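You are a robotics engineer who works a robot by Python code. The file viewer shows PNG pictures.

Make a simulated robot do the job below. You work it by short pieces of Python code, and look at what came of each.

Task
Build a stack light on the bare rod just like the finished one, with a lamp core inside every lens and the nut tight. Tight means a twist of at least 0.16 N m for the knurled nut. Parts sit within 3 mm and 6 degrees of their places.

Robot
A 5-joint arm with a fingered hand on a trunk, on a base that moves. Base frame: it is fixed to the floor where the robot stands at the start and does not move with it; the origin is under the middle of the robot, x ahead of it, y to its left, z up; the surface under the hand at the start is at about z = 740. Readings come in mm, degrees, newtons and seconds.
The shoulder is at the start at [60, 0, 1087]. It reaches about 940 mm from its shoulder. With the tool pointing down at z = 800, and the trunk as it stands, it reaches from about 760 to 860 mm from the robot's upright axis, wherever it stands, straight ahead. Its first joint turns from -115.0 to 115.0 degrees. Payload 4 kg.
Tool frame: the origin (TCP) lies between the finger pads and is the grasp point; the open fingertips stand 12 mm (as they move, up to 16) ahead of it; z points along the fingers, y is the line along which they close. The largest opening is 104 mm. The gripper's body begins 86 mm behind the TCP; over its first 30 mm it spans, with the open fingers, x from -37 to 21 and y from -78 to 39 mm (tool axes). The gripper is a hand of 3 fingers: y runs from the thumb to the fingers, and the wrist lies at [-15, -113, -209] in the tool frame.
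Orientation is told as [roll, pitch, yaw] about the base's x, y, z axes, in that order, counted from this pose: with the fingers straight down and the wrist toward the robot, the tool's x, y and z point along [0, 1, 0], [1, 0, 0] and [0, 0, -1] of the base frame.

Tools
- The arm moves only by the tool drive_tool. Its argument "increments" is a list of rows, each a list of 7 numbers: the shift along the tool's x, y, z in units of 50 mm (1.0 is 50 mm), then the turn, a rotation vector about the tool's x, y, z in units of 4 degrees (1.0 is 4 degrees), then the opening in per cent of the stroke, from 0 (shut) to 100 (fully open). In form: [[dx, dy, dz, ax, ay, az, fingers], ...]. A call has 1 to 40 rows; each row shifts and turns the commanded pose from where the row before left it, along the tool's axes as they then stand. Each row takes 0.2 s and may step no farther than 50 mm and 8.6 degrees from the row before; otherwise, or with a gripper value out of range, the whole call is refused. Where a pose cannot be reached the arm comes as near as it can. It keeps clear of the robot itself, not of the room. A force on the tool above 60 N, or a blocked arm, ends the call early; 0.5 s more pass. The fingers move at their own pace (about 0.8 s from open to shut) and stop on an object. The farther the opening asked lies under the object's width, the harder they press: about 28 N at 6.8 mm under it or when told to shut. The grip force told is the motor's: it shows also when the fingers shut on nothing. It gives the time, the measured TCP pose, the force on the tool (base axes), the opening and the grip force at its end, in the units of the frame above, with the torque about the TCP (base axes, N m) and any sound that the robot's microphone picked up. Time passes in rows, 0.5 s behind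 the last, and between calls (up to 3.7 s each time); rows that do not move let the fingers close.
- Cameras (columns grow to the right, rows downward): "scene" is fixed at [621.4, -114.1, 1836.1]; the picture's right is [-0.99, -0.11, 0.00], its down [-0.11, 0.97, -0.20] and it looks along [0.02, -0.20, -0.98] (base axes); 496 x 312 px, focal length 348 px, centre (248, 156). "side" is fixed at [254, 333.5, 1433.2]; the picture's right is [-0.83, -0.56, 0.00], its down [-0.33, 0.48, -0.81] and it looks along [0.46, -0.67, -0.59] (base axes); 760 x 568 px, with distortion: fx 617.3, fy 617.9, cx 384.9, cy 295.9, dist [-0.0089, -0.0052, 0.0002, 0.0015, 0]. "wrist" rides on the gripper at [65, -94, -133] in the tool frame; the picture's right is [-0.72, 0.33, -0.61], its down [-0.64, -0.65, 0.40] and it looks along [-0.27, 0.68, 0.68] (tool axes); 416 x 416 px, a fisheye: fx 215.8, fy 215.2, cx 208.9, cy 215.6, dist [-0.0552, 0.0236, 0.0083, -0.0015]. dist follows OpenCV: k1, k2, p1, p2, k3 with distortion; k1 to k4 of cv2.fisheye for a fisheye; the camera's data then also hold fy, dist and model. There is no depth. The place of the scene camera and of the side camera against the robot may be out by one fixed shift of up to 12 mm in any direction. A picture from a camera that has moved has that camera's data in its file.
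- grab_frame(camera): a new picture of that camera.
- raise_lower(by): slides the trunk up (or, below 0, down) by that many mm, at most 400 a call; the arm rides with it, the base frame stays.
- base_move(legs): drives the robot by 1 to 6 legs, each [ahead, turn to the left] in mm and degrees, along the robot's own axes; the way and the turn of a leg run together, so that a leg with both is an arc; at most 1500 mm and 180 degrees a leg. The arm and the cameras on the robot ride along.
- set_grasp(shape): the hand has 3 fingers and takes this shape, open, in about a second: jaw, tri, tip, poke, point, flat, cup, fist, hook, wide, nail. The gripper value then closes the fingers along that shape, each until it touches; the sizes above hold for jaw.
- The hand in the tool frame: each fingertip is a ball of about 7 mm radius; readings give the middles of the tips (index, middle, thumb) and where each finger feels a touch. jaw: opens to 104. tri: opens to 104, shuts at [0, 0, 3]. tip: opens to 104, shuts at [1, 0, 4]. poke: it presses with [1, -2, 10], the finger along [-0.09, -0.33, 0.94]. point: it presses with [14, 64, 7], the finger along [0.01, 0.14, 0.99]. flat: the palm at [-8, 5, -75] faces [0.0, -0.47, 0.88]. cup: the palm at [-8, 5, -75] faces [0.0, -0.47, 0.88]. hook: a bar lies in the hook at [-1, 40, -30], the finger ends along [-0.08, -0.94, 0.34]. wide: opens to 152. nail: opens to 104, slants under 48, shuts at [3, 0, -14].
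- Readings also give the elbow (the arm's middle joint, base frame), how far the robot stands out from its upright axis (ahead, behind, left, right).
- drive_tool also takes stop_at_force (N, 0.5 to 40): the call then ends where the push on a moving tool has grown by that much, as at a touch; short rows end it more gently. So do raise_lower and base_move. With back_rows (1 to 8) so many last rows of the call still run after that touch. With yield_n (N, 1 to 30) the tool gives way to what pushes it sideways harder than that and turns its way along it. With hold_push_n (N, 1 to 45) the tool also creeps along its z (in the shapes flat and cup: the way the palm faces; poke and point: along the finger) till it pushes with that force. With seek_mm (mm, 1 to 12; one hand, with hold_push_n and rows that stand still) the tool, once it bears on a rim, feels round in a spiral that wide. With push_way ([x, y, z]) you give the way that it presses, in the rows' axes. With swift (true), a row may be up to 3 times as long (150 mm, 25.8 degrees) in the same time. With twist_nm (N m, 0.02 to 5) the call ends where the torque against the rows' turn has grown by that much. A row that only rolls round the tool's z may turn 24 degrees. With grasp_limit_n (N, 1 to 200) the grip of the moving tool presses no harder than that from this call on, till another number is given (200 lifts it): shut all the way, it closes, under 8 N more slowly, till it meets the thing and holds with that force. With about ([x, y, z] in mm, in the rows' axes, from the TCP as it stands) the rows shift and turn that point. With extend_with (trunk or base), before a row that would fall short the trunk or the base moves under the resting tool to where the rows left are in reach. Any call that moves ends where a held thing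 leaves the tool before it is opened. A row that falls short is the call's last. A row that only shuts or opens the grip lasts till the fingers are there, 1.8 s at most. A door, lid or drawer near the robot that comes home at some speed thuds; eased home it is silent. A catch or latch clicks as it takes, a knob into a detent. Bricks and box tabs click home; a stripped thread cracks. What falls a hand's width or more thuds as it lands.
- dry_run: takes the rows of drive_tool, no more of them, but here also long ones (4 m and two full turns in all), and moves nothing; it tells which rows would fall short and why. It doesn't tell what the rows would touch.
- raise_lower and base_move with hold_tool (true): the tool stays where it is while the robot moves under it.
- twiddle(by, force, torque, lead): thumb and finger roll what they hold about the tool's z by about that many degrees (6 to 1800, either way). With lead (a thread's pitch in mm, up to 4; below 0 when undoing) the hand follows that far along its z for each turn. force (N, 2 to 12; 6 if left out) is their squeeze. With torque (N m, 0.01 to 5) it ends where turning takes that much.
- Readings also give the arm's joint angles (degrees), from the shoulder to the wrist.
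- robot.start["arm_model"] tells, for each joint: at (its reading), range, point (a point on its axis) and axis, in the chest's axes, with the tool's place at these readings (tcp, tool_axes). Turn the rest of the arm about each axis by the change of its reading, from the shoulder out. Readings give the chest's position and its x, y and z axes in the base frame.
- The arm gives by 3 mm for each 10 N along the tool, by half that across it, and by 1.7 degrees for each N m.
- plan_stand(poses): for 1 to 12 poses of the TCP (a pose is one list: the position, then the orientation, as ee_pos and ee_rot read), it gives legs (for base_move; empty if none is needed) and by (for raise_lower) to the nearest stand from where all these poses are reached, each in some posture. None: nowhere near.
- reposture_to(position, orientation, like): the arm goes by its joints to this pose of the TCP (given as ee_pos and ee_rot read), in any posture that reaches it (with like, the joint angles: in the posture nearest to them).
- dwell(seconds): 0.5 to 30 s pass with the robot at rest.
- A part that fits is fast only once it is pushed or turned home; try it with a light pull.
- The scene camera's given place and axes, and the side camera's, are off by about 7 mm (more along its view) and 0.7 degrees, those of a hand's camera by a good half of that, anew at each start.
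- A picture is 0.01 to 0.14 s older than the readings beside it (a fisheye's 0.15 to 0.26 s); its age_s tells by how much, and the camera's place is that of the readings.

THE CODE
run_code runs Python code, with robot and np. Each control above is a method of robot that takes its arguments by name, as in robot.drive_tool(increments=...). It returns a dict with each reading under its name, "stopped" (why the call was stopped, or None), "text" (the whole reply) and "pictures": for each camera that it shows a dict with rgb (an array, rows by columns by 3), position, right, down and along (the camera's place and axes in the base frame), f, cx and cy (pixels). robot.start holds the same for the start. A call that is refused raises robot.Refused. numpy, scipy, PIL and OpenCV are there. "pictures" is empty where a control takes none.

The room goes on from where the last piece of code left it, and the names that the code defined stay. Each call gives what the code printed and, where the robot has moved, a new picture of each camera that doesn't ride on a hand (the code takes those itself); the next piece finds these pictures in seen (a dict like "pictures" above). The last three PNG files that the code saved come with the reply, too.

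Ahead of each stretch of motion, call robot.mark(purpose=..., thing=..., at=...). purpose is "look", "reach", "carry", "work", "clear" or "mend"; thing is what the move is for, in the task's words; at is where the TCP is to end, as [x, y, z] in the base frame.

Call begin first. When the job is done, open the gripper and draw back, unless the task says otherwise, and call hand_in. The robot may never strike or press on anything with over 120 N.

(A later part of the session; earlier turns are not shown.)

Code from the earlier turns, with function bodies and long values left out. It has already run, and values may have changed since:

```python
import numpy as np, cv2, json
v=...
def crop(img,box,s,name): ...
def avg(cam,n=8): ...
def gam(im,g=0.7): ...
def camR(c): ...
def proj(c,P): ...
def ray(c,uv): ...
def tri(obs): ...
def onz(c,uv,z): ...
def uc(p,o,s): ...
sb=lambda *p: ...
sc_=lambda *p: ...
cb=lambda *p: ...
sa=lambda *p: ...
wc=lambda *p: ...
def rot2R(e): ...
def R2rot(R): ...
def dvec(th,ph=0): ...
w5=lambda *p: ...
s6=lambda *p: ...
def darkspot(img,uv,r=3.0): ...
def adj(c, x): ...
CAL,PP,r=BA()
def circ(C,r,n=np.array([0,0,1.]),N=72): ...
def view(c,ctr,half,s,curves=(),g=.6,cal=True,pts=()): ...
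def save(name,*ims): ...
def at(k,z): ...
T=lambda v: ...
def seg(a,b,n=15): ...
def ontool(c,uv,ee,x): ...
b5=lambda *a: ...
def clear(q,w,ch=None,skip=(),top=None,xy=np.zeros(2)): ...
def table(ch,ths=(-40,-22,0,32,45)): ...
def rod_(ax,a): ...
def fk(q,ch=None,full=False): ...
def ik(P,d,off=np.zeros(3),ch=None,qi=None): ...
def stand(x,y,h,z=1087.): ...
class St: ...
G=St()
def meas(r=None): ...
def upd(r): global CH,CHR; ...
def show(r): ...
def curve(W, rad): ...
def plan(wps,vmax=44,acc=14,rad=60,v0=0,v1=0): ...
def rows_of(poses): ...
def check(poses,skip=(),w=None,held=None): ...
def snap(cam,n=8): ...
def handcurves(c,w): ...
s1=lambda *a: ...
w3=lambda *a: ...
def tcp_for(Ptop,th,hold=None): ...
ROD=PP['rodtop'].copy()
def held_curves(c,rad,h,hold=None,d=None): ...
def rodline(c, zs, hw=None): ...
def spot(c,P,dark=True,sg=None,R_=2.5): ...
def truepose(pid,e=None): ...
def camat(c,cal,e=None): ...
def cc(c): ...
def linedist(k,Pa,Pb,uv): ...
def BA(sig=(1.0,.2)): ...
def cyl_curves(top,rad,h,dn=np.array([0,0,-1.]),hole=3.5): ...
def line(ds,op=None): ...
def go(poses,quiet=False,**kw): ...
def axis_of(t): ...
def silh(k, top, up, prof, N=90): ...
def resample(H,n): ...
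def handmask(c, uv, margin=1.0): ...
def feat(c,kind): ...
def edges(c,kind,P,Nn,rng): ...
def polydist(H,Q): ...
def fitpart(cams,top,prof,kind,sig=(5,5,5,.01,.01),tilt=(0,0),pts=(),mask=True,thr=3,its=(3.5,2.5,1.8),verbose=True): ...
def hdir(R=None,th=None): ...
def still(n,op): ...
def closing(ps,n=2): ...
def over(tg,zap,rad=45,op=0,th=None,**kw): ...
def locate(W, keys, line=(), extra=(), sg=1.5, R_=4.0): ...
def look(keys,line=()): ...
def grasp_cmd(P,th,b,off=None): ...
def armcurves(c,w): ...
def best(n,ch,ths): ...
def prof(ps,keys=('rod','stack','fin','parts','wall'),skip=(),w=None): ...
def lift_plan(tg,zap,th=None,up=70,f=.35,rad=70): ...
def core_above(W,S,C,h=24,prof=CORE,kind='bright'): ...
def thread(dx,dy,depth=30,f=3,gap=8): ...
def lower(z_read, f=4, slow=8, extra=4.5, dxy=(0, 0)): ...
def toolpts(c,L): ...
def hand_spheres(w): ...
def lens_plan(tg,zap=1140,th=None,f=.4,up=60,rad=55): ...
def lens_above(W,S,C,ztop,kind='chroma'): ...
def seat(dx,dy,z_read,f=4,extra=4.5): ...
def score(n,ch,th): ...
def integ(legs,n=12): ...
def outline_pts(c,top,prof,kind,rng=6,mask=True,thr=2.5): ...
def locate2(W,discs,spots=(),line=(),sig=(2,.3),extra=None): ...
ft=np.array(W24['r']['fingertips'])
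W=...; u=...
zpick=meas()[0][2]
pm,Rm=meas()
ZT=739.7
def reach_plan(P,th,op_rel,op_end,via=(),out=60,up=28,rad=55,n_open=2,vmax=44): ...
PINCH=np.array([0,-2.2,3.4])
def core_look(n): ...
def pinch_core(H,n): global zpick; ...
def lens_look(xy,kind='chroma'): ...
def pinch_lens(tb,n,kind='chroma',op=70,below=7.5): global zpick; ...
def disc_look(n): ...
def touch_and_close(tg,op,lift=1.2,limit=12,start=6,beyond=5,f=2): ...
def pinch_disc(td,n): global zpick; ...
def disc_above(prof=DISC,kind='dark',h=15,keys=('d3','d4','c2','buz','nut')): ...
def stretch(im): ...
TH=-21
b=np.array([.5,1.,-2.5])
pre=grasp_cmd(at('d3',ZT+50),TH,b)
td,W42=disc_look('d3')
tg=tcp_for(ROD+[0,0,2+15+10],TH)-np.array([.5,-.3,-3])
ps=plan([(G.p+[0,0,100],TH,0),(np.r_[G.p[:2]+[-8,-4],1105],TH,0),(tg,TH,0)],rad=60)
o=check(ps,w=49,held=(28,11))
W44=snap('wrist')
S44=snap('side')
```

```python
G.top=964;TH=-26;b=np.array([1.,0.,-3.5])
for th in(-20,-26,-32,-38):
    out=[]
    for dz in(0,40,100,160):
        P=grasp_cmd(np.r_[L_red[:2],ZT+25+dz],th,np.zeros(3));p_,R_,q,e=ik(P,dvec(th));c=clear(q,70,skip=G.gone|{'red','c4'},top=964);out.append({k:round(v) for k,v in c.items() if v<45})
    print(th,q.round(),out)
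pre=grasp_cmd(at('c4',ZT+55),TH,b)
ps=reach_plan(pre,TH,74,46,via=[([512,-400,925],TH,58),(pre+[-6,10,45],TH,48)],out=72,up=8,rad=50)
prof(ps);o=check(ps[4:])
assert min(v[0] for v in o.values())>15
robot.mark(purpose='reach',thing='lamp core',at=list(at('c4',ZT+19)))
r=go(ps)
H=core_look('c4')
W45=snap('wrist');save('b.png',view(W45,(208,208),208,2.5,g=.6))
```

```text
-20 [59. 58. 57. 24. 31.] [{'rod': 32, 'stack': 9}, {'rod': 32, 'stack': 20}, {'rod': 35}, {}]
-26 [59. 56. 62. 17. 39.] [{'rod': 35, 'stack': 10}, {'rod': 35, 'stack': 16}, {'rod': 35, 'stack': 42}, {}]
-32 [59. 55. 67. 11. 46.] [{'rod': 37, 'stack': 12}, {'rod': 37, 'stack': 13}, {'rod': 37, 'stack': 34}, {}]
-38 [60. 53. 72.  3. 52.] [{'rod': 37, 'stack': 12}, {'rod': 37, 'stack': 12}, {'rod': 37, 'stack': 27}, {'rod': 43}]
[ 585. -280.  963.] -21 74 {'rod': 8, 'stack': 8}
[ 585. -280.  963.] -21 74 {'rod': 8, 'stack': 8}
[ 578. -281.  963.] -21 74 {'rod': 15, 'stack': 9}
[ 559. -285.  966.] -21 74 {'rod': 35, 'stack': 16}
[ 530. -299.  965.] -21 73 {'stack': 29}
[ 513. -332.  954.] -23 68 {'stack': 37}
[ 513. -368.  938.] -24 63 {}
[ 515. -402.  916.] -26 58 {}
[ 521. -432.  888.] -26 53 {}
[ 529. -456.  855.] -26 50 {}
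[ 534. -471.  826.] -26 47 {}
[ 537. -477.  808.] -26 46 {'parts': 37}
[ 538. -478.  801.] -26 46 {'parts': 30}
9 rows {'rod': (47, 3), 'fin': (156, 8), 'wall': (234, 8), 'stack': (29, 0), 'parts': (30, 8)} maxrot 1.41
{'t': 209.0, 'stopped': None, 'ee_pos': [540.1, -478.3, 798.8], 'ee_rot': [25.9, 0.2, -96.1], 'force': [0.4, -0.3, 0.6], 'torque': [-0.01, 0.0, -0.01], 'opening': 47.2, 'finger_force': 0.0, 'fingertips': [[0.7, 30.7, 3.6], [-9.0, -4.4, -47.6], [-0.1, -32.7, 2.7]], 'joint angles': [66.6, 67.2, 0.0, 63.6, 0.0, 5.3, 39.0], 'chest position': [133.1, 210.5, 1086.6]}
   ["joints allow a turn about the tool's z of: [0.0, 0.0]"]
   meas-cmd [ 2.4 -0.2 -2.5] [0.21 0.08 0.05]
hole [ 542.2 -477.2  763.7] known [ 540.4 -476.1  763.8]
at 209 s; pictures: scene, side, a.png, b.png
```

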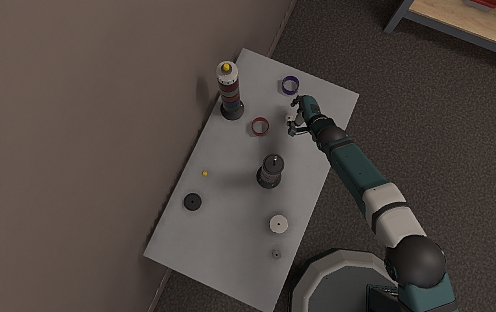

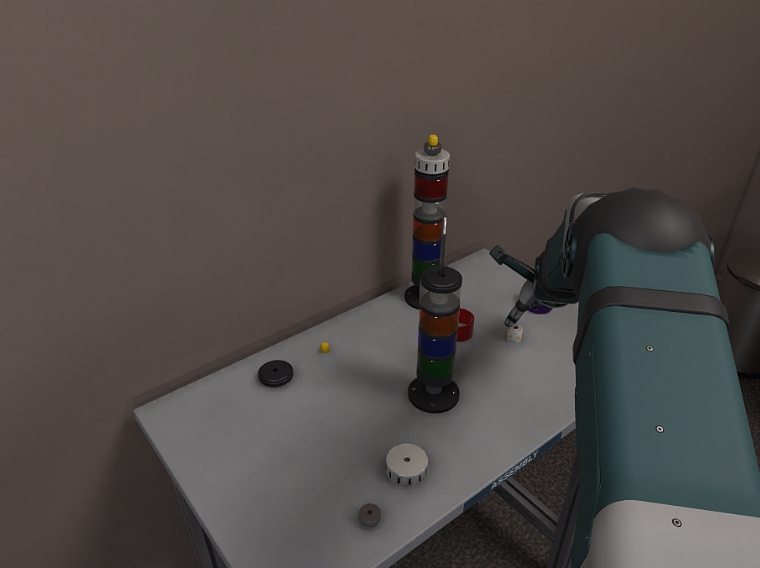

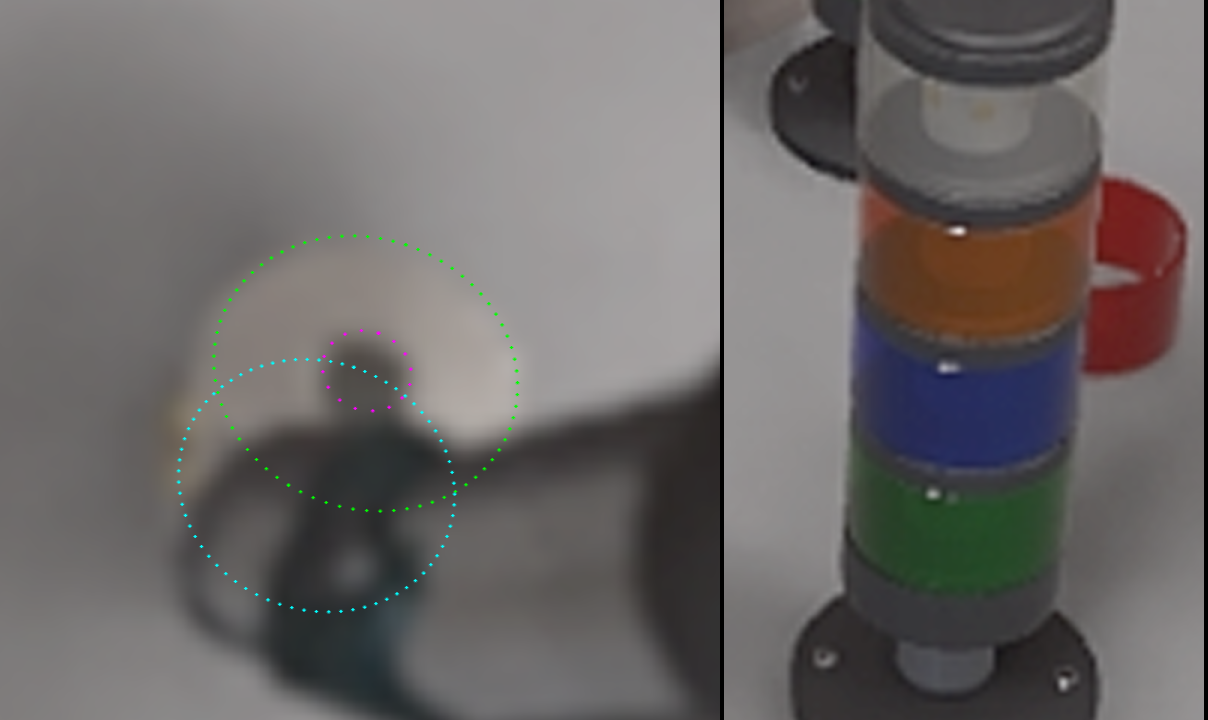

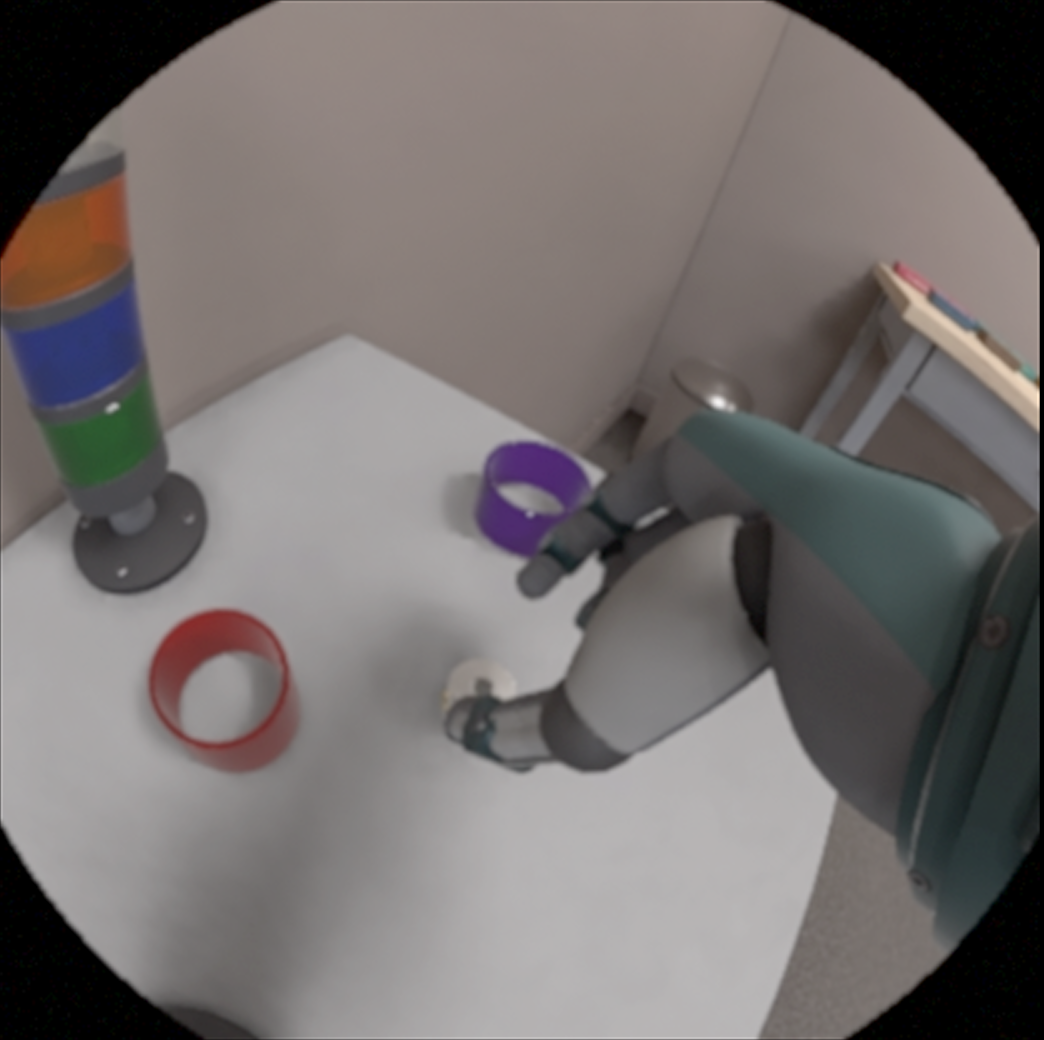

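```python
S45=snap('side',16)
zs0=PP['rodbase'][2]-4
def tiers(n,pitch=39.7):
    cv=[]
    for i in range(n): cv+=[circ(np.r_[ROD[:2],zs0+pitch*i+33],27.5,N=48),circ(np.r_[ROD[:2],zs0+pitch*(i+1)],27.5,N=48)]
    return cv
save('b.png',view(S45,np.r_[ROD[:2],925],(32,45),9,g=.55),view(S45,np.r_[ROD[:2],925],(32,45),9,tiers(4)[4:]+[circ(np.r_[ROD[:2],zs0+39.7*4+4],23.5)],g=.55))
pinch_core(H,'c4')
tg=tcp_for(ROD+[0,0,2+24+10],TH)-np.array([-.5,-1.,-3.5]);print(tg)
ps=lift_plan(tg,1115,f=.25,up=90,rad=60);o=check(ps,w=20,held=(13,19))
assert min(v[0] for v in o.values())>=9
robot.mark(purpose='carry',thing='lamp core',at=[float(tg[0]),float(tg[1]),982.])
r=go(ps)
W46,S46,C46=look(['d4','buz','nut'],[995,985])
t,tl=core_above(W46,S46,C46)
```

```text
{'t': 212.1, 'stopped': None, 'ee_pos': [537.5, -479.9, 759.4], 'ee_rot': [25.9, 0.2, -96.1], 'force': [0.0, -0.1, -0.4], 'torque': [0.0, 0.0, 0.01], 'opening': 17.9, 'finger_force': 5.0, 'fingertips': [[0.8, 15.9, 3.4], [-9.2, -3.4, -52.7], [1.3, -18.0, 2.9]], 'joint angles': [66.6, 72.5, 0.0, 60.1, 0.0, 3.5, 38.9], 'chest position': [133.1, 210.4, 1086.6]}
   ['mean force: [0.04, -0.2, 0.13]', 'touch: [[0.6, 12.3, 3.4], -, [1.7, -12.6, 3.8]]', "joints allow a turn about the tool's z of: [0.0, 0.0]"]
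   meas-cmd [-0.6 -0.8 -2.8] [0.21 0.08 0.05]
Traceback (most recent call last):
  File "code90", line 9, in <module>
    pinch_core(H,'c4')
    ~~~~~~~~~~^^^^^^^^
  File "code69", line 7, in pinch_core
    assert 14<r['opening']<22 and r['finger_force']>7
           ^^^^^^^^^^^^^^^^^^^^^^^^^^^^^^^^^^^^^^^^^^
AssertionError
at 212 s; pictures: scene, side, b.png
```

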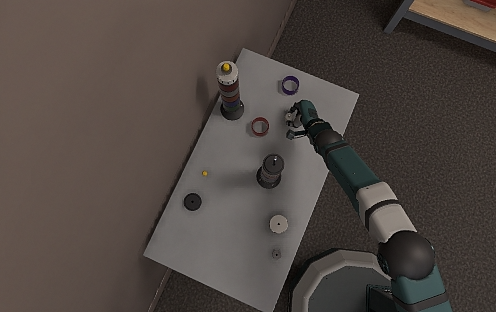

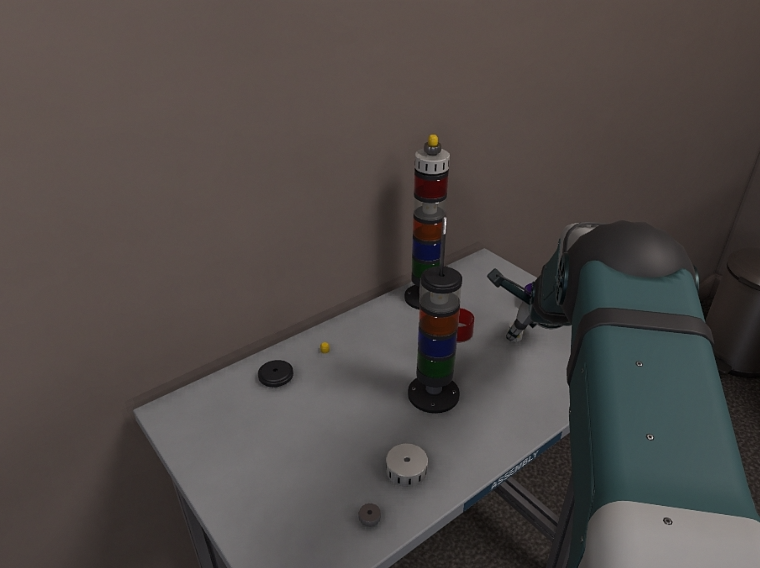

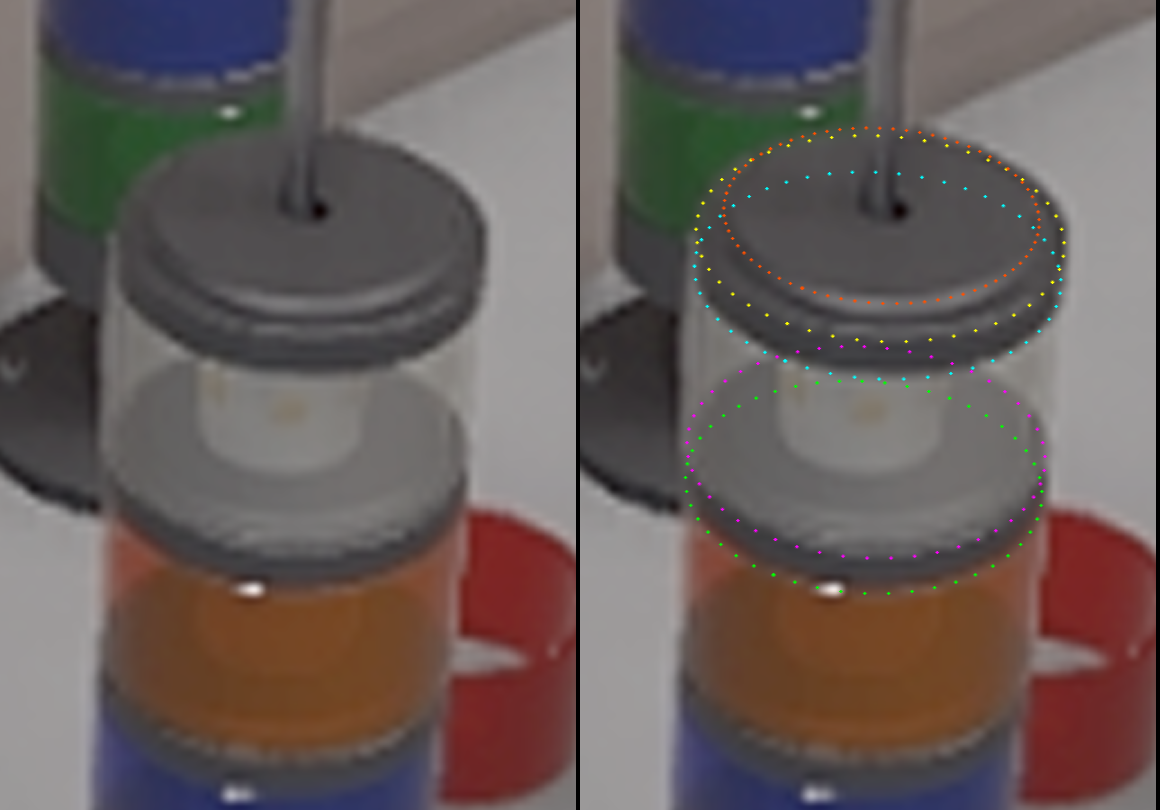

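```python
G.op=0
r=go(still(1,0.),grasp_limit_n=10);assert r['finger_force']>7
W=snap('wrist');pm,Rm=meas();u=spot(W,H,sg=2,R_=6);zpick=pm[2];G.gone.add('c4')
ft=np.array(r['fingertips']);c=(ft[0]+ft[2])/2-dvec(G.th)*(H[2]-pm[2]+dvec(G.th)@(ft[0]+ft[2])/2)
v=Rm.T@(onz(cc(W),u,H[2])-pm) if u is not None else c
G.hold=(v+c)/2;print('hold: seen',v.round(1),'from tips',c.round(1))
tg=tcp_for(ROD+[0,0,2+24+10],TH)-np.array([-.5,-1.,-3.5]);print(tg)
ps=lift_plan(tg,1115,f=.25,up=90,rad=60);o=check(ps,w=20,held=(13,19))
assert min(v[0] for v in o.values())>=9
robot.mark(purpose='carry',thing='lamp core',at=[float(tg[0]),float(tg[1]),982.])
r=go(ps)
W46,S46,C46=look(['d4','buz','nut'],[995,985])
t,tl=core_above(W46,S46,C46)
```

```text
{'t': 212.5, 'stopped': None, 'ee_pos': [537.5, -479.9, 759.4], 'ee_rot': [25.9, 0.2, -96.1], 'force': [-0.2, 0.3, -0.1], 'torque': [0.02, -0.01, -0.01], 'opening': 19.4, 'finger_force': 4.5, 'fingertips': [[-0.2, 15.6, 4.5], [-8.8, -3.5, -56.6], [-0.1, -19.0, 3.1]], 'joint angles': [66.6, 72.5, 0.0, 60.1, 0.0, 3.5, 38.9], 'chest position': [133.1, 210.4, 1086.6]}
   ['mean force: [0.22, 0.52, 0.13]', 'touch: [[0.3, 11.1, 3.8], -, [1.6, -13.4, 3.2]]', "joints allow a turn about the tool's z of: [0.0, 0.0]"]
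   meas-cmd [-0.6 -0.8 -2.8] [0.21 0.08 0.05]
Traceback (most recent call last):
  File "code91", line 3, in <module>
    r=go(still(1,0.),grasp_limit_n=10);assert r['finger_force']>7
                                              ^^^^^^^^^^^^^^^^^^^
AssertionError
at 213 s; pictures: scene, side
```

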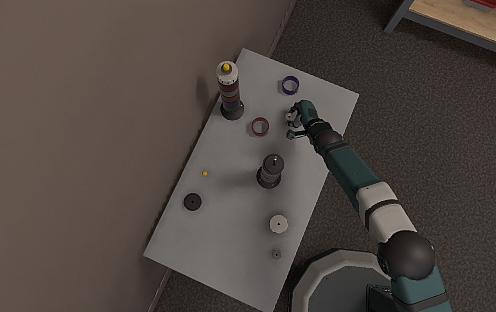

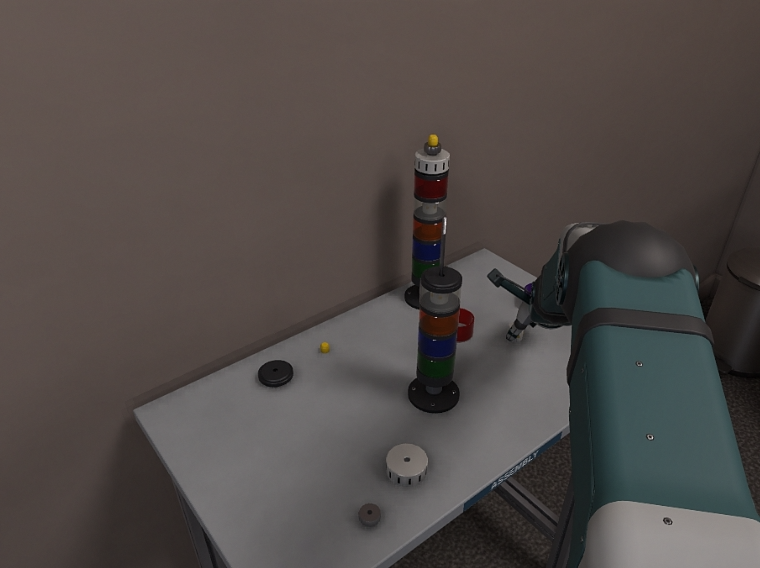

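```python
W=snap('wrist')
from PIL import Image
Image.fromarray(W['rgb']).resize((1040,1040),Image.LANCZOS).save('w.png')
print({k:v for k,v in G.last.items() if k not in('pictures','text')})
```

```text
{'stopped': None, 't': 212.5, 'ee_pos': [537.5, -479.9, 759.4], 'ee_rot': [25.9, 0.2, -96.1], 'force': [-0.2, 0.3, -0.1], 'mean force': [0.22, 0.52, 0.13], 'torque': [0.02, -0.01, -0.01], 'opening': 19.4, 'finger_force': 4.5, 'shape': 'tip', 'fingertips': [[-0.2, 15.6, 4.5], [-8.8, -3.5, -56.6], [-0.1, -19.0, 3.1]], 'touch': [[0.3, 11.1, 3.8], None, [1.6, -13.4, 3.2]], 'joint angles': [66.6, 72.5, 0.0, 60.1, 0.0, 3.5, 38.9], 'elbow': [328.3, -96.6, 1153.8], "joints allow a turn about the tool's z of": [0.0, 0.0], 'trunk travel left (down, up)': [-600.0, 390.0], 'robot x, y, heading': [128.5, 205.4, 0.6], 'stands out': [422.0, 286.0, 326.0, 737.0], 'chest position': [133.1, 210.4, 1086.6], 'chest axes': [[0.9999, 0.0112, 0.0], [-0.0112, 0.9999, 0.0001], [0.0, -0.0001, 1.0]]}
at 213 s; pictures: w.png
```

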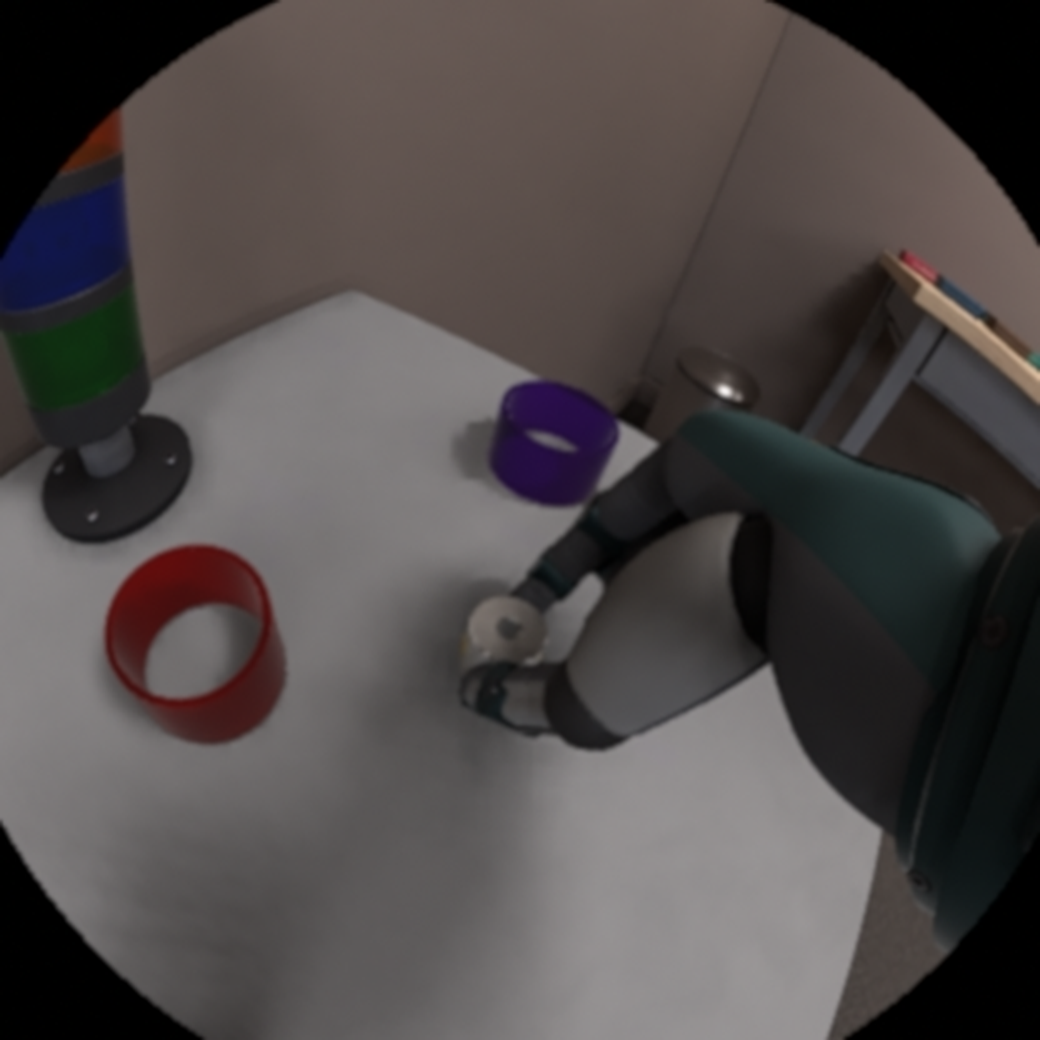

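```python
pm,Rm=meas();r=G.last
u=spot(W,H,sg=2,R_=6);Hn=onz(cc(W),u,H[2]);print('hole now',Hn.round(1),'before',H.round(1))
ft=np.array(r['fingertips']);c=(ft[0]+ft[2])/2-dvec(G.th)*(H[2]-pm[2]+dvec(G.th)@(ft[0]+ft[2])/2)
v=Rm.T@(Hn-pm);print('seen',v.round(1),'tips',c.round(1), 'prev hold',G.hold.round(1), 'PINCH',PINCH)
tips=[pm+Rm@f for f in ft];print(np.round(tips,1))
tch=[pm+Rm@np.array(f) for f in r['touch'] if f is not None];print(np.round(tch,1))
print('hdir',hdir().round(2),'R',Rm.round(2))
S=snap('side');C=snap('scene')
save('a.png',view(W,Hn,36,12,cyl_curves(Hn,12,24)[:3],g=.7,pts=tips),view(C,Hn,20,16,cyl_curves(Hn,12,24)[:1],g=.7,pts=tips),view(S,Hn,24,12,cyl_curves(Hn,12,24)[:3],g=.7,pts=tips))
```

```text
hole now [ 542.  -479.1  763.7] before [ 542.2 -477.2  763.7]
seen [ 5.8 -1.3 -1.9] tips [ 3.3 -1.7 -3.2] prev hold [ 1.4 -1.  -2.1] PINCH [ 0.  -2.2  3.4]
[[ 537.6 -495.6  755.2]
 [ 505.4 -473.1  806.5]
 [ 540.8 -461.1  756.6]]
[[ 538.2 -491.1  756.1]
 [ 541.7 -466.9  757.3]]
hdir [ 0.99 -0.11  0.  ] R [[ 0.89 -0.11  0.43]
 [-0.1  -0.99 -0.04]
 [ 0.44 -0.   -0.9 ]]
at 213 s; pictures: none, as the robot has not moved
```

View a.png

```text
The path a.png is not an absolute path, it should start with `/`. Maybe you meant /a.png?
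```

```python
import os;print(os.getcwd())
save('b1.png',view(W,Hn,36,12,cyl_curves(Hn,12,24)[:3],g=.7,pts=tips),view(C,Hn,20,16,cyl_curves(Hn,12,24)[:1],g=.7,pts=tips),view(S,Hn,24,12,cyl_curves(Hn,12,24)[:3],g=.7,pts=tips))
print(os.listdir('.'))
```

```text
/workdir/runs/start0
['now.json', '.link', '.new', 'a.png', '.mark', 'c.png', 'w.png', '.shown', 'printed.txt', 'pics', 'b1.png', 'b.png']
at 213 s; pictures: none, as the robot has not moved
```

View /workdir/runs/start0/b1.png

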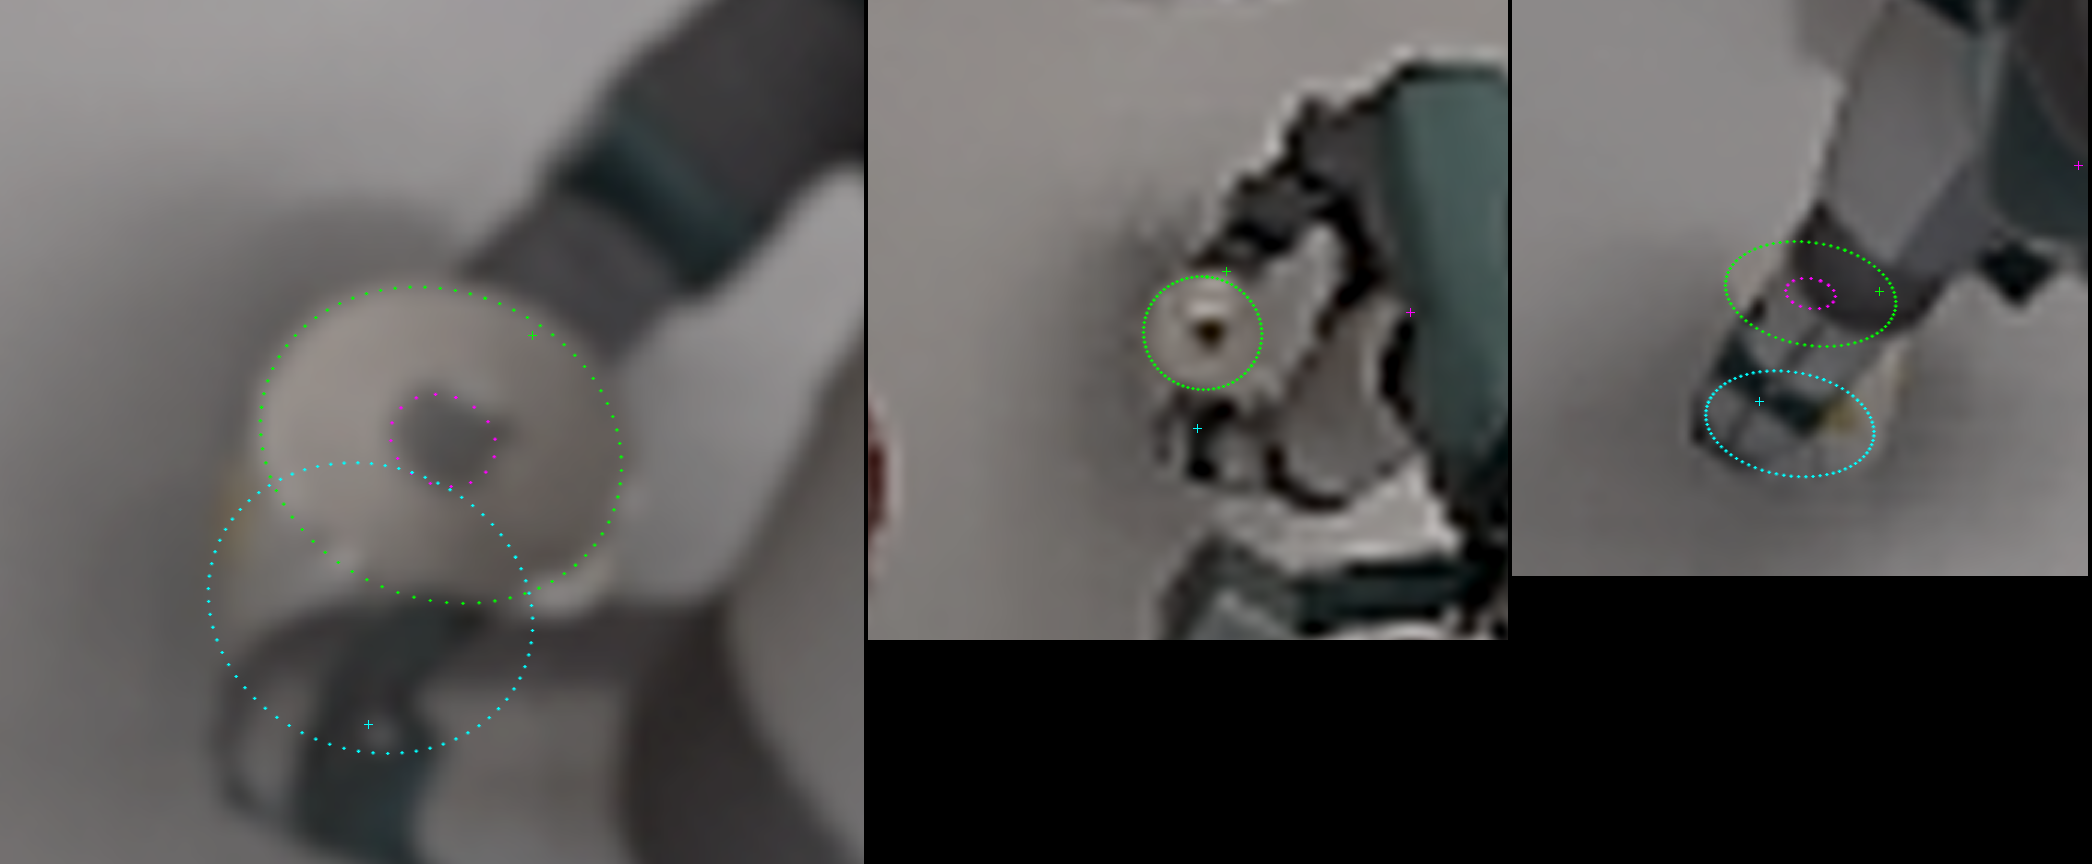

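```python
zpick=pm[2];G.gone.add('c4');G.op=0;G.hold=(v+c)/2
tg=tcp_for(ROD+[0,0,36],TH)-[-.5,-1,-3.5]
ps=lift_plan(tg,1115,f=.25,up=90,rad=60)
print(len(ps));print(check(ps,skip=('c4',),held=(12,24)))
```

```text
15
15 rows {'rod': (22, 14), 'fin': (150, 7), 'wall': (238, 0), 'stack': (58, 0), 'parts': (56, 0), 'held-rod': (9, 14), 'held-fin': (149, 7)} maxrot 0.59
{'rod': (22, 14), 'fin': (150, 7), 'wall': (238, 0), 'stack': (58, 0), 'parts': (56, 0), 'held-rod': (9, 14), 'held-fin': (149, 7)}
at 213 s; pictures: none, as the robot has not moved
```

```python
robot.mark(purpose='carry',thing='lamp core (fifth) onto the rod',at=[float(x) for x in tg])
r=go(ps)
W,S,C=look(['d4','buz','nut'],[995,985])
t,tl=core_above(W,S,C)
```

```text
{'t': 216.0, 'stopped': None, 'ee_pos': [587.6, -283.6, 1081.4], 'ee_rot': [25.9, 0.1, -84.7], 'force': [0.3, -0.6, 0.2], 'torque': [-0.05, 0.01, 0.01], 'opening': 17.9, 'finger_force': 4.2, 'fingertips': [[0.5, 16.7, 4.8], [-8.5, -3.3, -58.8], [0.3, -18.4, 3.0]], 'joint angles': [55.3, 19.5, 0.0, 98.1, 0.0, 18.5, 38.9], 'chest position': [133.0, 210.5, 1086.6]}
   ['touch: [[-1.9, 12.7, 3.7], -, [1.6, -12.0, 4.2]]', "joints allow a turn about the tool's z of: [0.0, 0.0]"]
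   meas-cmd [ 3.1 -2.3 -3.4] [0.09 0.11 0.09]
pose 24 err [-0.73  0.63 -0.4   0.06  0.06  0.02] true-cmd [ 2.4 -1.6 -3.8] ['d4', 'buz'] 2 res [ 0.1  0.3 -0.2 -0.   0.3 -0.2]
guess-rod [ 2.9 -0.6 35.7]
wrist hole on z [ 1.5 -2.  35.7]
scene hole on z [ 1.9 -1.2 35.7]
top [ 591.  -284.1 1085.7] tilt [0.7 0.2] edge bias [0.49] n [41] sd [0.99 1.85 1.02 1.34 1.48] cost 4.4
  side: top-rod [ 4.2 -3.6 36.1] bottom-rod [ 3.9 -3.7 12.1]
top [ 588.9 -280.5 1087.8] tilt [ 0.4 -0. ] edge bias [0.44] n [39] sd [0.36 0.47 0.45 1.42 1.84] cost 6.4
  all: top-rod [ 2.1  0.1 38.2] bottom-rod [ 1.9  0.1 14.2]
at 216 s; pictures: scene, side, a.png
```

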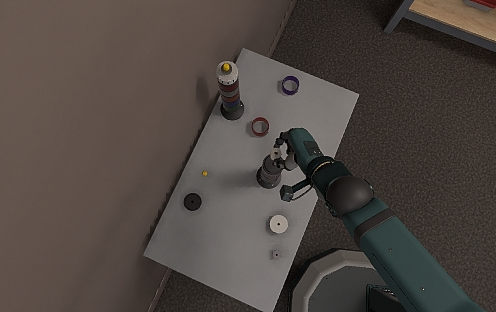

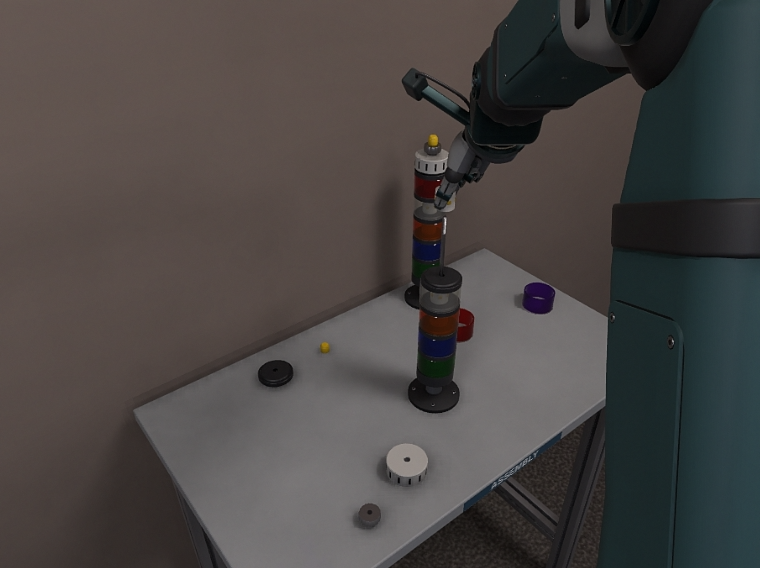

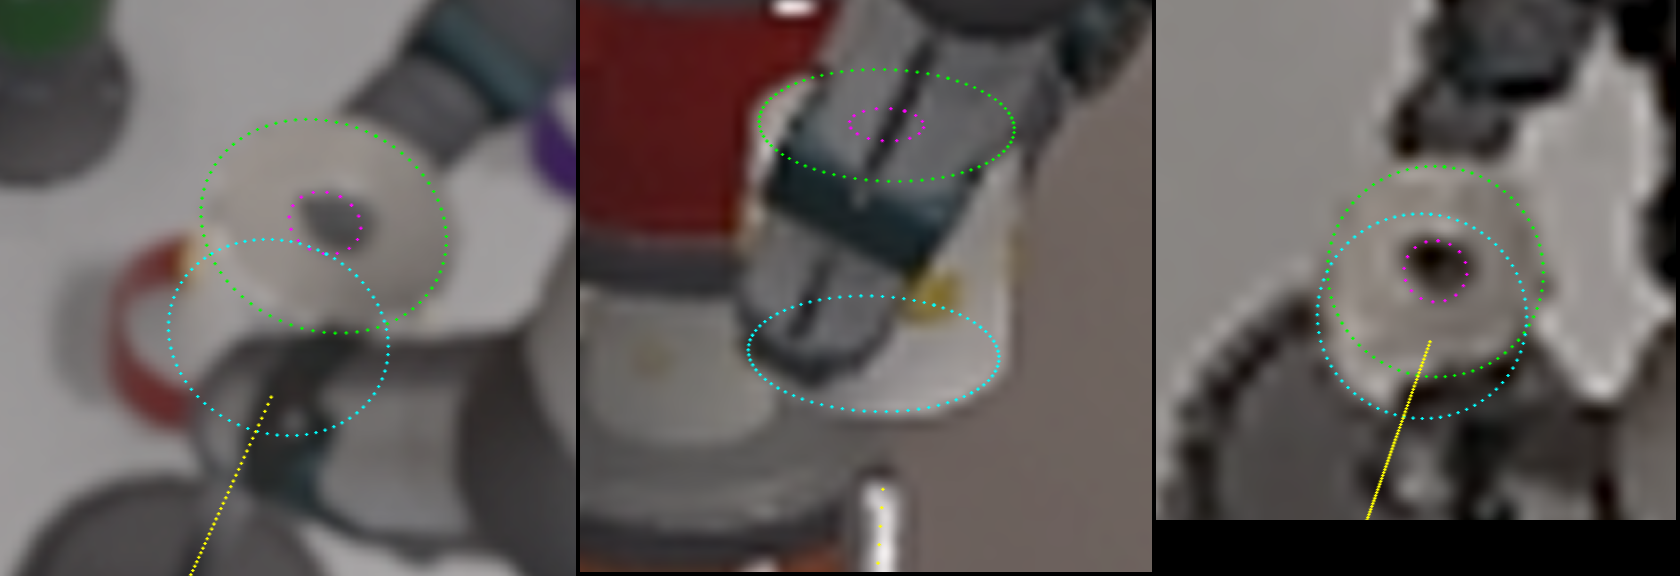

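```python
for p,R,r in G.log[-36:]:
    print(r['t'],p.round(1),(np.array(r['ee_pos'])-p).round(1),r['stopped'],r['opening'],r['finger_force'])
```

```text
111.9 [633.7 -54.1 797.8] [ 1.1  1.4 -1.1] None 48.6 0.0
115.1 [633.7 -54.3 760.8] [-0.2 -0.1 -1.6] None 19.6 9.9
118.6 [ 583.  -283.7 1081.8] [ 2.2  1.1 -2.3] None 19.6 10.3
120.7 [ 583.6 -282.  1053.8] [ 0.8  1.7 -2.1] None 19.6 9.9
122.5 [ 583.6 -282.   912.8] [ 1.8  1.1 -1.3] None 19.6 10.1
124.4 [ 583.  -282.3  904.3] [ 1.8  1.1 -1.3] stopped in row 7: the force on the tool changed by as much as was asked; the commanded pose now lies on the row's line, as far along as the tool got 19.6 9.8
128.4 [ 402.9 -558.3  809.2] [ 1.5  0.7 -1.7] None 74.5 0.0
131.4 [ 404.6 -559.4  769.4] [ 1.2  0.4 -2.1] None 47.3 9.5
136.1 [ 586.  -285.7  919.4] [ 0.5  1.4 -1.2] None 46.9 10.0
138.3 [ 587.2 -285.7  908.5] [ 0.5  1.4 -1.2] stopped in row 8: the force on the tool changed by as much as was asked; the commanded pose now lies on the row's line, as far along as the tool got 46.3 10.2
143.3 [ 785.1 -344.   794.4] [ 0.8  1.6 -3.1] None 72.5 0.1
144.4 [ 787.2 -342.7  761. ] [-0.5  1.2 -2.5] None 71.1 0.1
151.3 [ 585.3 -284.3 1075.9] [ 1.7  0.8 -0.4] None 47.4 11.5
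153.3 [ 586.4 -283.3 1043.9] [ 1.6  1.  -2. ] None 47.3 11.7
155.0 [ 586.4 -283.3  931.2] [ 0.7  0.4 -2.2] None 46.9 11.8
157.2 [ 587.1 -282.5  923.4] [ 0.7  0.4 -2.2] stopped in row 7: the force on the tool changed by as much as was asked; the commanded pose now lies on the row's line, as far along as the tool got 47.3 12.0
160.5 [ 502.8 -231.9  799.8] [-1.1  1.6 -4. ] None 45.3 0.1
163.5 [ 505.1 -232.7  763.8] [-0.7  0.9 -3.5] None 18.3 10.1
166.5 [ 585.2 -282.9 1084.7] [ 0.1 -0.8 -4.1] None 17.2 9.8
168.5 [ 586.4 -282.3 1056.7] [ 1.  -0.1 -3.3] None 16.7 9.5
170.4 [ 586.4 -282.3  954.1] [-0.1 -0.2 -1.8] None 16.7 10.0
172.0 [ 585.7 -282.2  945. ] [-0.1 -0.2 -1.8] stopped in row 6: the force on the tool changed by as much as was asked; the commanded pose now lies on the row's line, as far along as the tool got 16.7 10.6
177.3 [868.  -93.8 809.3] [-0.1  1.7 -3.2] None 73.2 0.0
180.2 [870.3 -95.4 770.8] [ 0.1  1.7 -3.7] None 48.7 10.2
184.6 [ 584.3 -284.9  959.7] [ 0.1  0.2 -2. ] None 47.1 9.8
186.8 [ 585.8 -282.6  950.2] [ 0.1  0.2 -2. ] stopped in row 8: the force on the tool changed by as much as was asked; the commanded pose now lies on the row's line, as far along as the tool got 47.3 9.8
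191.7 [ 696.2 -214.9  795.4] [ 0.1 -1.7 -4.2] None 72.3 0.1
193.0 [ 697.6 -210.   762. ] [ 0.9 -1.1 -4.1] None 69.2 0.2
199.8 [ 585.9 -281.4 1077.2] [ 1.5 -1.8 -3.8] None 47.9 12.1
201.9 [ 585.6 -280.3 1046.2] [ 0.3 -1.7 -4.5] None 47.9 11.9
203.4 [ 585.6 -280.3  973. ] [ 1.2 -0.3 -3. ] None 48.0 12.0
205.3 [ 584.7 -280.3  962.7] [ 1.2 -0.3 -3. ] stopped in row 7: the force on the tool changed by as much as was asked; the commanded pose now lies on the row's line, as far along as the tool got 48.6 11.9
209.0 [ 537.7 -478.1  801.3] [ 2.4 -0.2 -2.5] None 47.2 0.0
212.1 [ 538.1 -479.1  762.2] [-0.6 -0.8 -2.8] None 17.9 5.0
212.5 [ 538.1 -479.1  762.2] [-0.6 -0.8 -2.8] None 19.4 4.5
216.0 [ 584.5 -281.3 1084.8] [ 3.1 -2.3 -3.4] None 17.9 4.2
at 216 s; pictures: none, as the robot has not moved
```

```python
robot.mark(purpose='carry',thing='lamp core (fifth) down the rod',at=[585.,-282.,float(zpick+222.5)])
ok=thread(-1.1,0.2,28)
if ok:
    r=lower(zpick+222.5,f=3)
    S=snap('side');W=snap('wrist')
    save('a.png',view(S,at('rodtop',985),(40,50),8,g=.7),view(W,at('rodtop',985),60,6,g=.7))
```

```text
{'t': 218.1, 'stopped': None, 'ee_pos': [584.9, -282.1, 1055.4], 'ee_rot': [25.8, 0.1, -84.8], 'force': [-1.0, -0.5, -0.1], 'torque': [0.01, 0.02, 0.01], 'opening': 19.8, 'finger_force': 4.9, 'fingertips': [[-0.5, 15.6, 4.1], [-7.7, -3.3, -55.6], [0.3, -18.4, 3.0]], 'joint angles': [55.3, 21.2, 0.0, 100.4, 0.0, 14.5, 38.9], 'chest position': [133.0, 210.6, 1086.6]}
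   ['touch: [[-0.7, 12.0, 4.1], -, [0.6, -12.3, 3.7]]', "joints allow a turn about the tool's z of: [0.0, 0.0]"]
   meas-cmd [ 1.5 -1.  -1.4] [0.08 0.21 0.06]
{'t': 219.3, 'stopped': None, 'ee_pos': [584.8, -282.5, 989.0], 'ee_rot': [25.8, 0.1, -84.8], 'force': [0.6, -0.1, 0.8], 'torque': [0.0, 0.01, 0.0], 'opening': 19.8, 'finger_force': 4.9, 'fingertips': [[-0.5, 15.6, 4.1], [-7.7, -3.3, -55.6], [0.3, -18.4, 3.0]], 'joint angles': [55.3, 26.7, 0.0, 104.0, 0.0, 5.4, 38.9], 'chest position': [133.2, 210.4, 1086.6]}
   ['touch: [[-0.2, 11.0, 3.8], -, [0.4, -12.7, 3.1]]', "joints allow a turn about the tool's z of: [0.0, 0.0]"]
   meas-cmd [ 1.4 -1.4 -2.3] [0.08 0.21 0.07]
{'t': 221.3, 'stopped': "stopped in row 6: the force on the tool changed by as much as was asked; the commanded pose now lies on the row's line, as far along as the tool got", 'ee_pos': [582.9, -282.9, 979.1], 'ee_rot': [25.8, 0.1, -84.8], 'force': [0.1, 0.2, 1.1], 'torque': [-0.01, -0.03, 0.0], 'opening': 19.1, 'finger_force': 8.3, 'fingertips': [[0.4, 15.4, 4.2], [-8.2, -3.0, -58.0], [0.3, -18.4, 3.0]], 'joint angles': [55.4, 27.5, 0.0, 104.3, 0.0, 4.2, 38.8], 'chest position': [133.0, 210.6, 1086.6]}
   ['touch: [[0.4, 10.9, 2.9], -, [0.9, -12.8, 2.7]]', "joints allow a turn about the tool's z of: [0.0, 0.0]", "stopped in row 6: the force on the tool changed by as much as was asked; the commanded pose now lies on the row's line, as far along as the tool got"]
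   meas-cmd [ 1.4 -1.4 -2.3] [0.08 0.21 0.23]
   seated at 979.1 expected 981.9
at 221 s; pictures: scene, side, a.png
```

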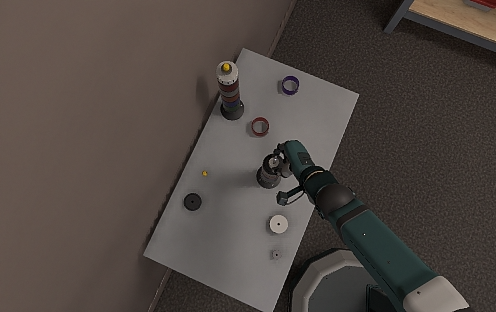

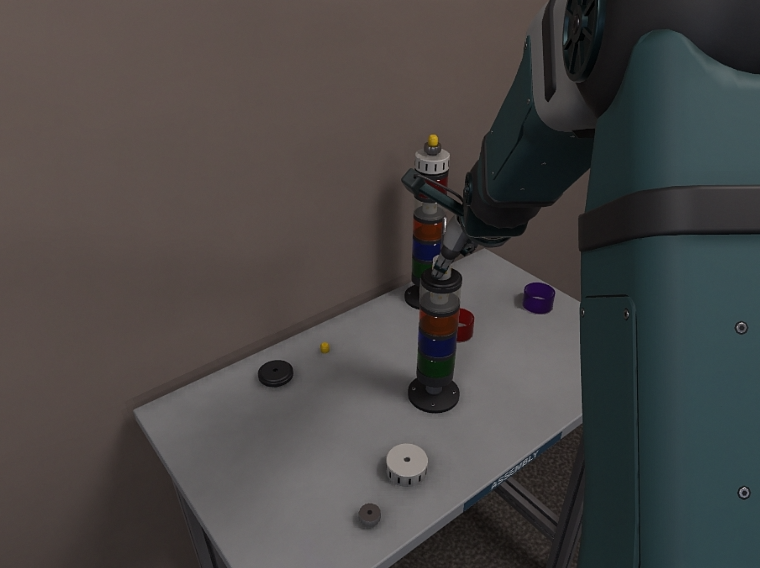

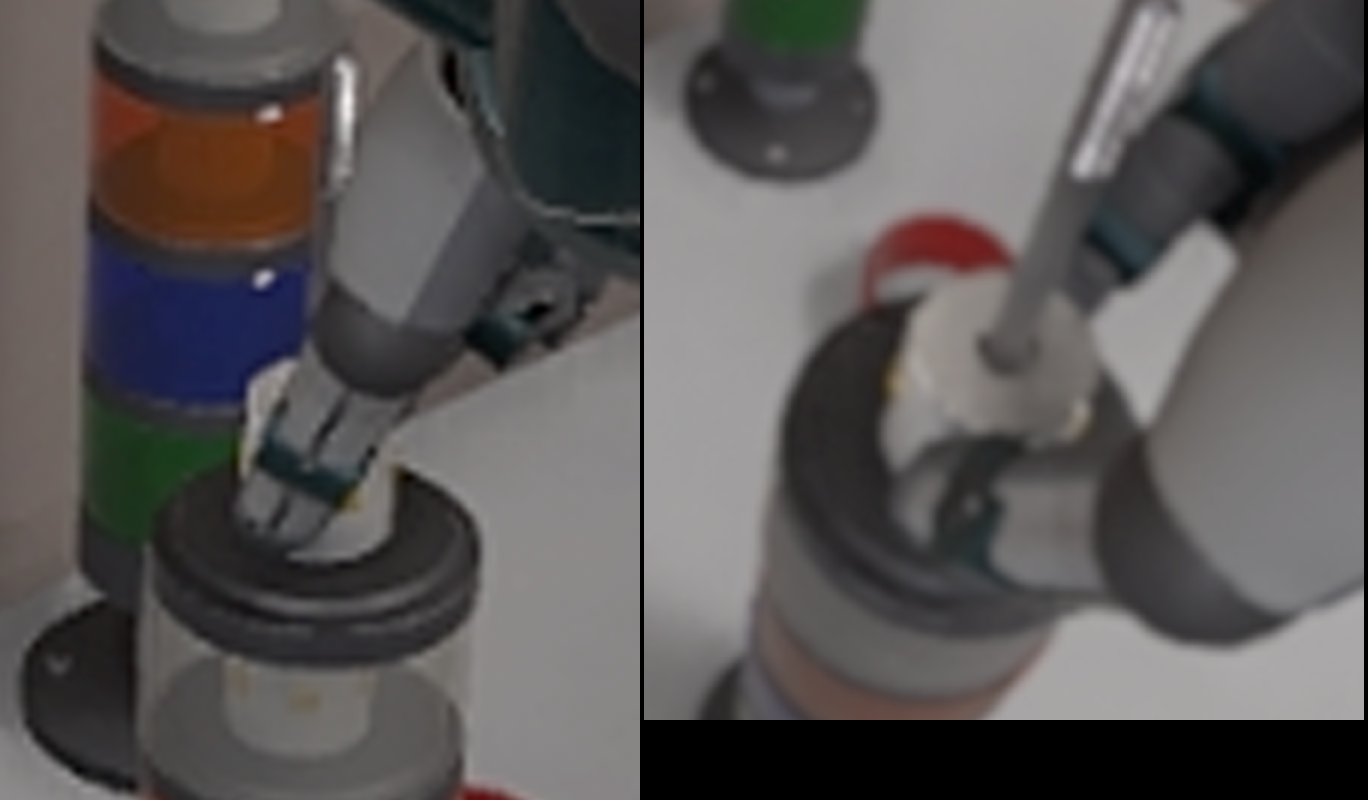

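```python
G.top=987
print({k:np.round(v,1).tolist() for k,v in PP.items()}, G.gone)
```

```text
{'d1': [786.4, -340.4, 753.2], 'd2': [686.6, -312.2, 753.2], 'd3': [697.1, -211.4, 753.2], 'd4': [816.6, -172.8, 753.2], 'd5': [718.7, -118.7, 753.2], 'c1': [634.6, -49.4, 763.8], 'c2': [505.0, -228.6, 763.8], 'c3': [557.9, -388.7, 763.8], 'c4': [540.4, -476.1, 763.8], 'c5': [609.9, -512.0, 763.8], 'buz': [542.9, -134.5, 761.7], 'nut': [540.1, -43.2, 755.4], 'cap': [790.6, -267.0, 752.9], 'rodtop': [586.8, -280.6, 1049.6], 'rodbase': [586.8, -280.6, 802.6], 'red': [631.2, -436.0, 772.2], 'blue': [660.8, -603.8, 772.2], 'purple': [546.0, -588.9, 772.2], 'orange': [406.3, -553.2, 772.2], 'green': [441.2, -425.8, 772.2], 'clear': [868.5, -90.8, 772.2], 'captop': [729.2, -491.7, 1056.7], 'cornerA': [719.2, -720.6, 738.4], 'cornerB': [945.1, 3.2, 738.4], 'cornerC': [311.9, -587.5, 738.4], 'fin': [729.2, -491.7, 741.0], 'h3': [584.0, -281.2, 1085.9]} {'c1', 'c5', 'c4', 'd1', 'c3', 'd3', 'd5', 'green', 'd2', 'orange', 'clear', 'blue', 'c2'}
at 221 s; pictures: none, as the robot has not moved
```

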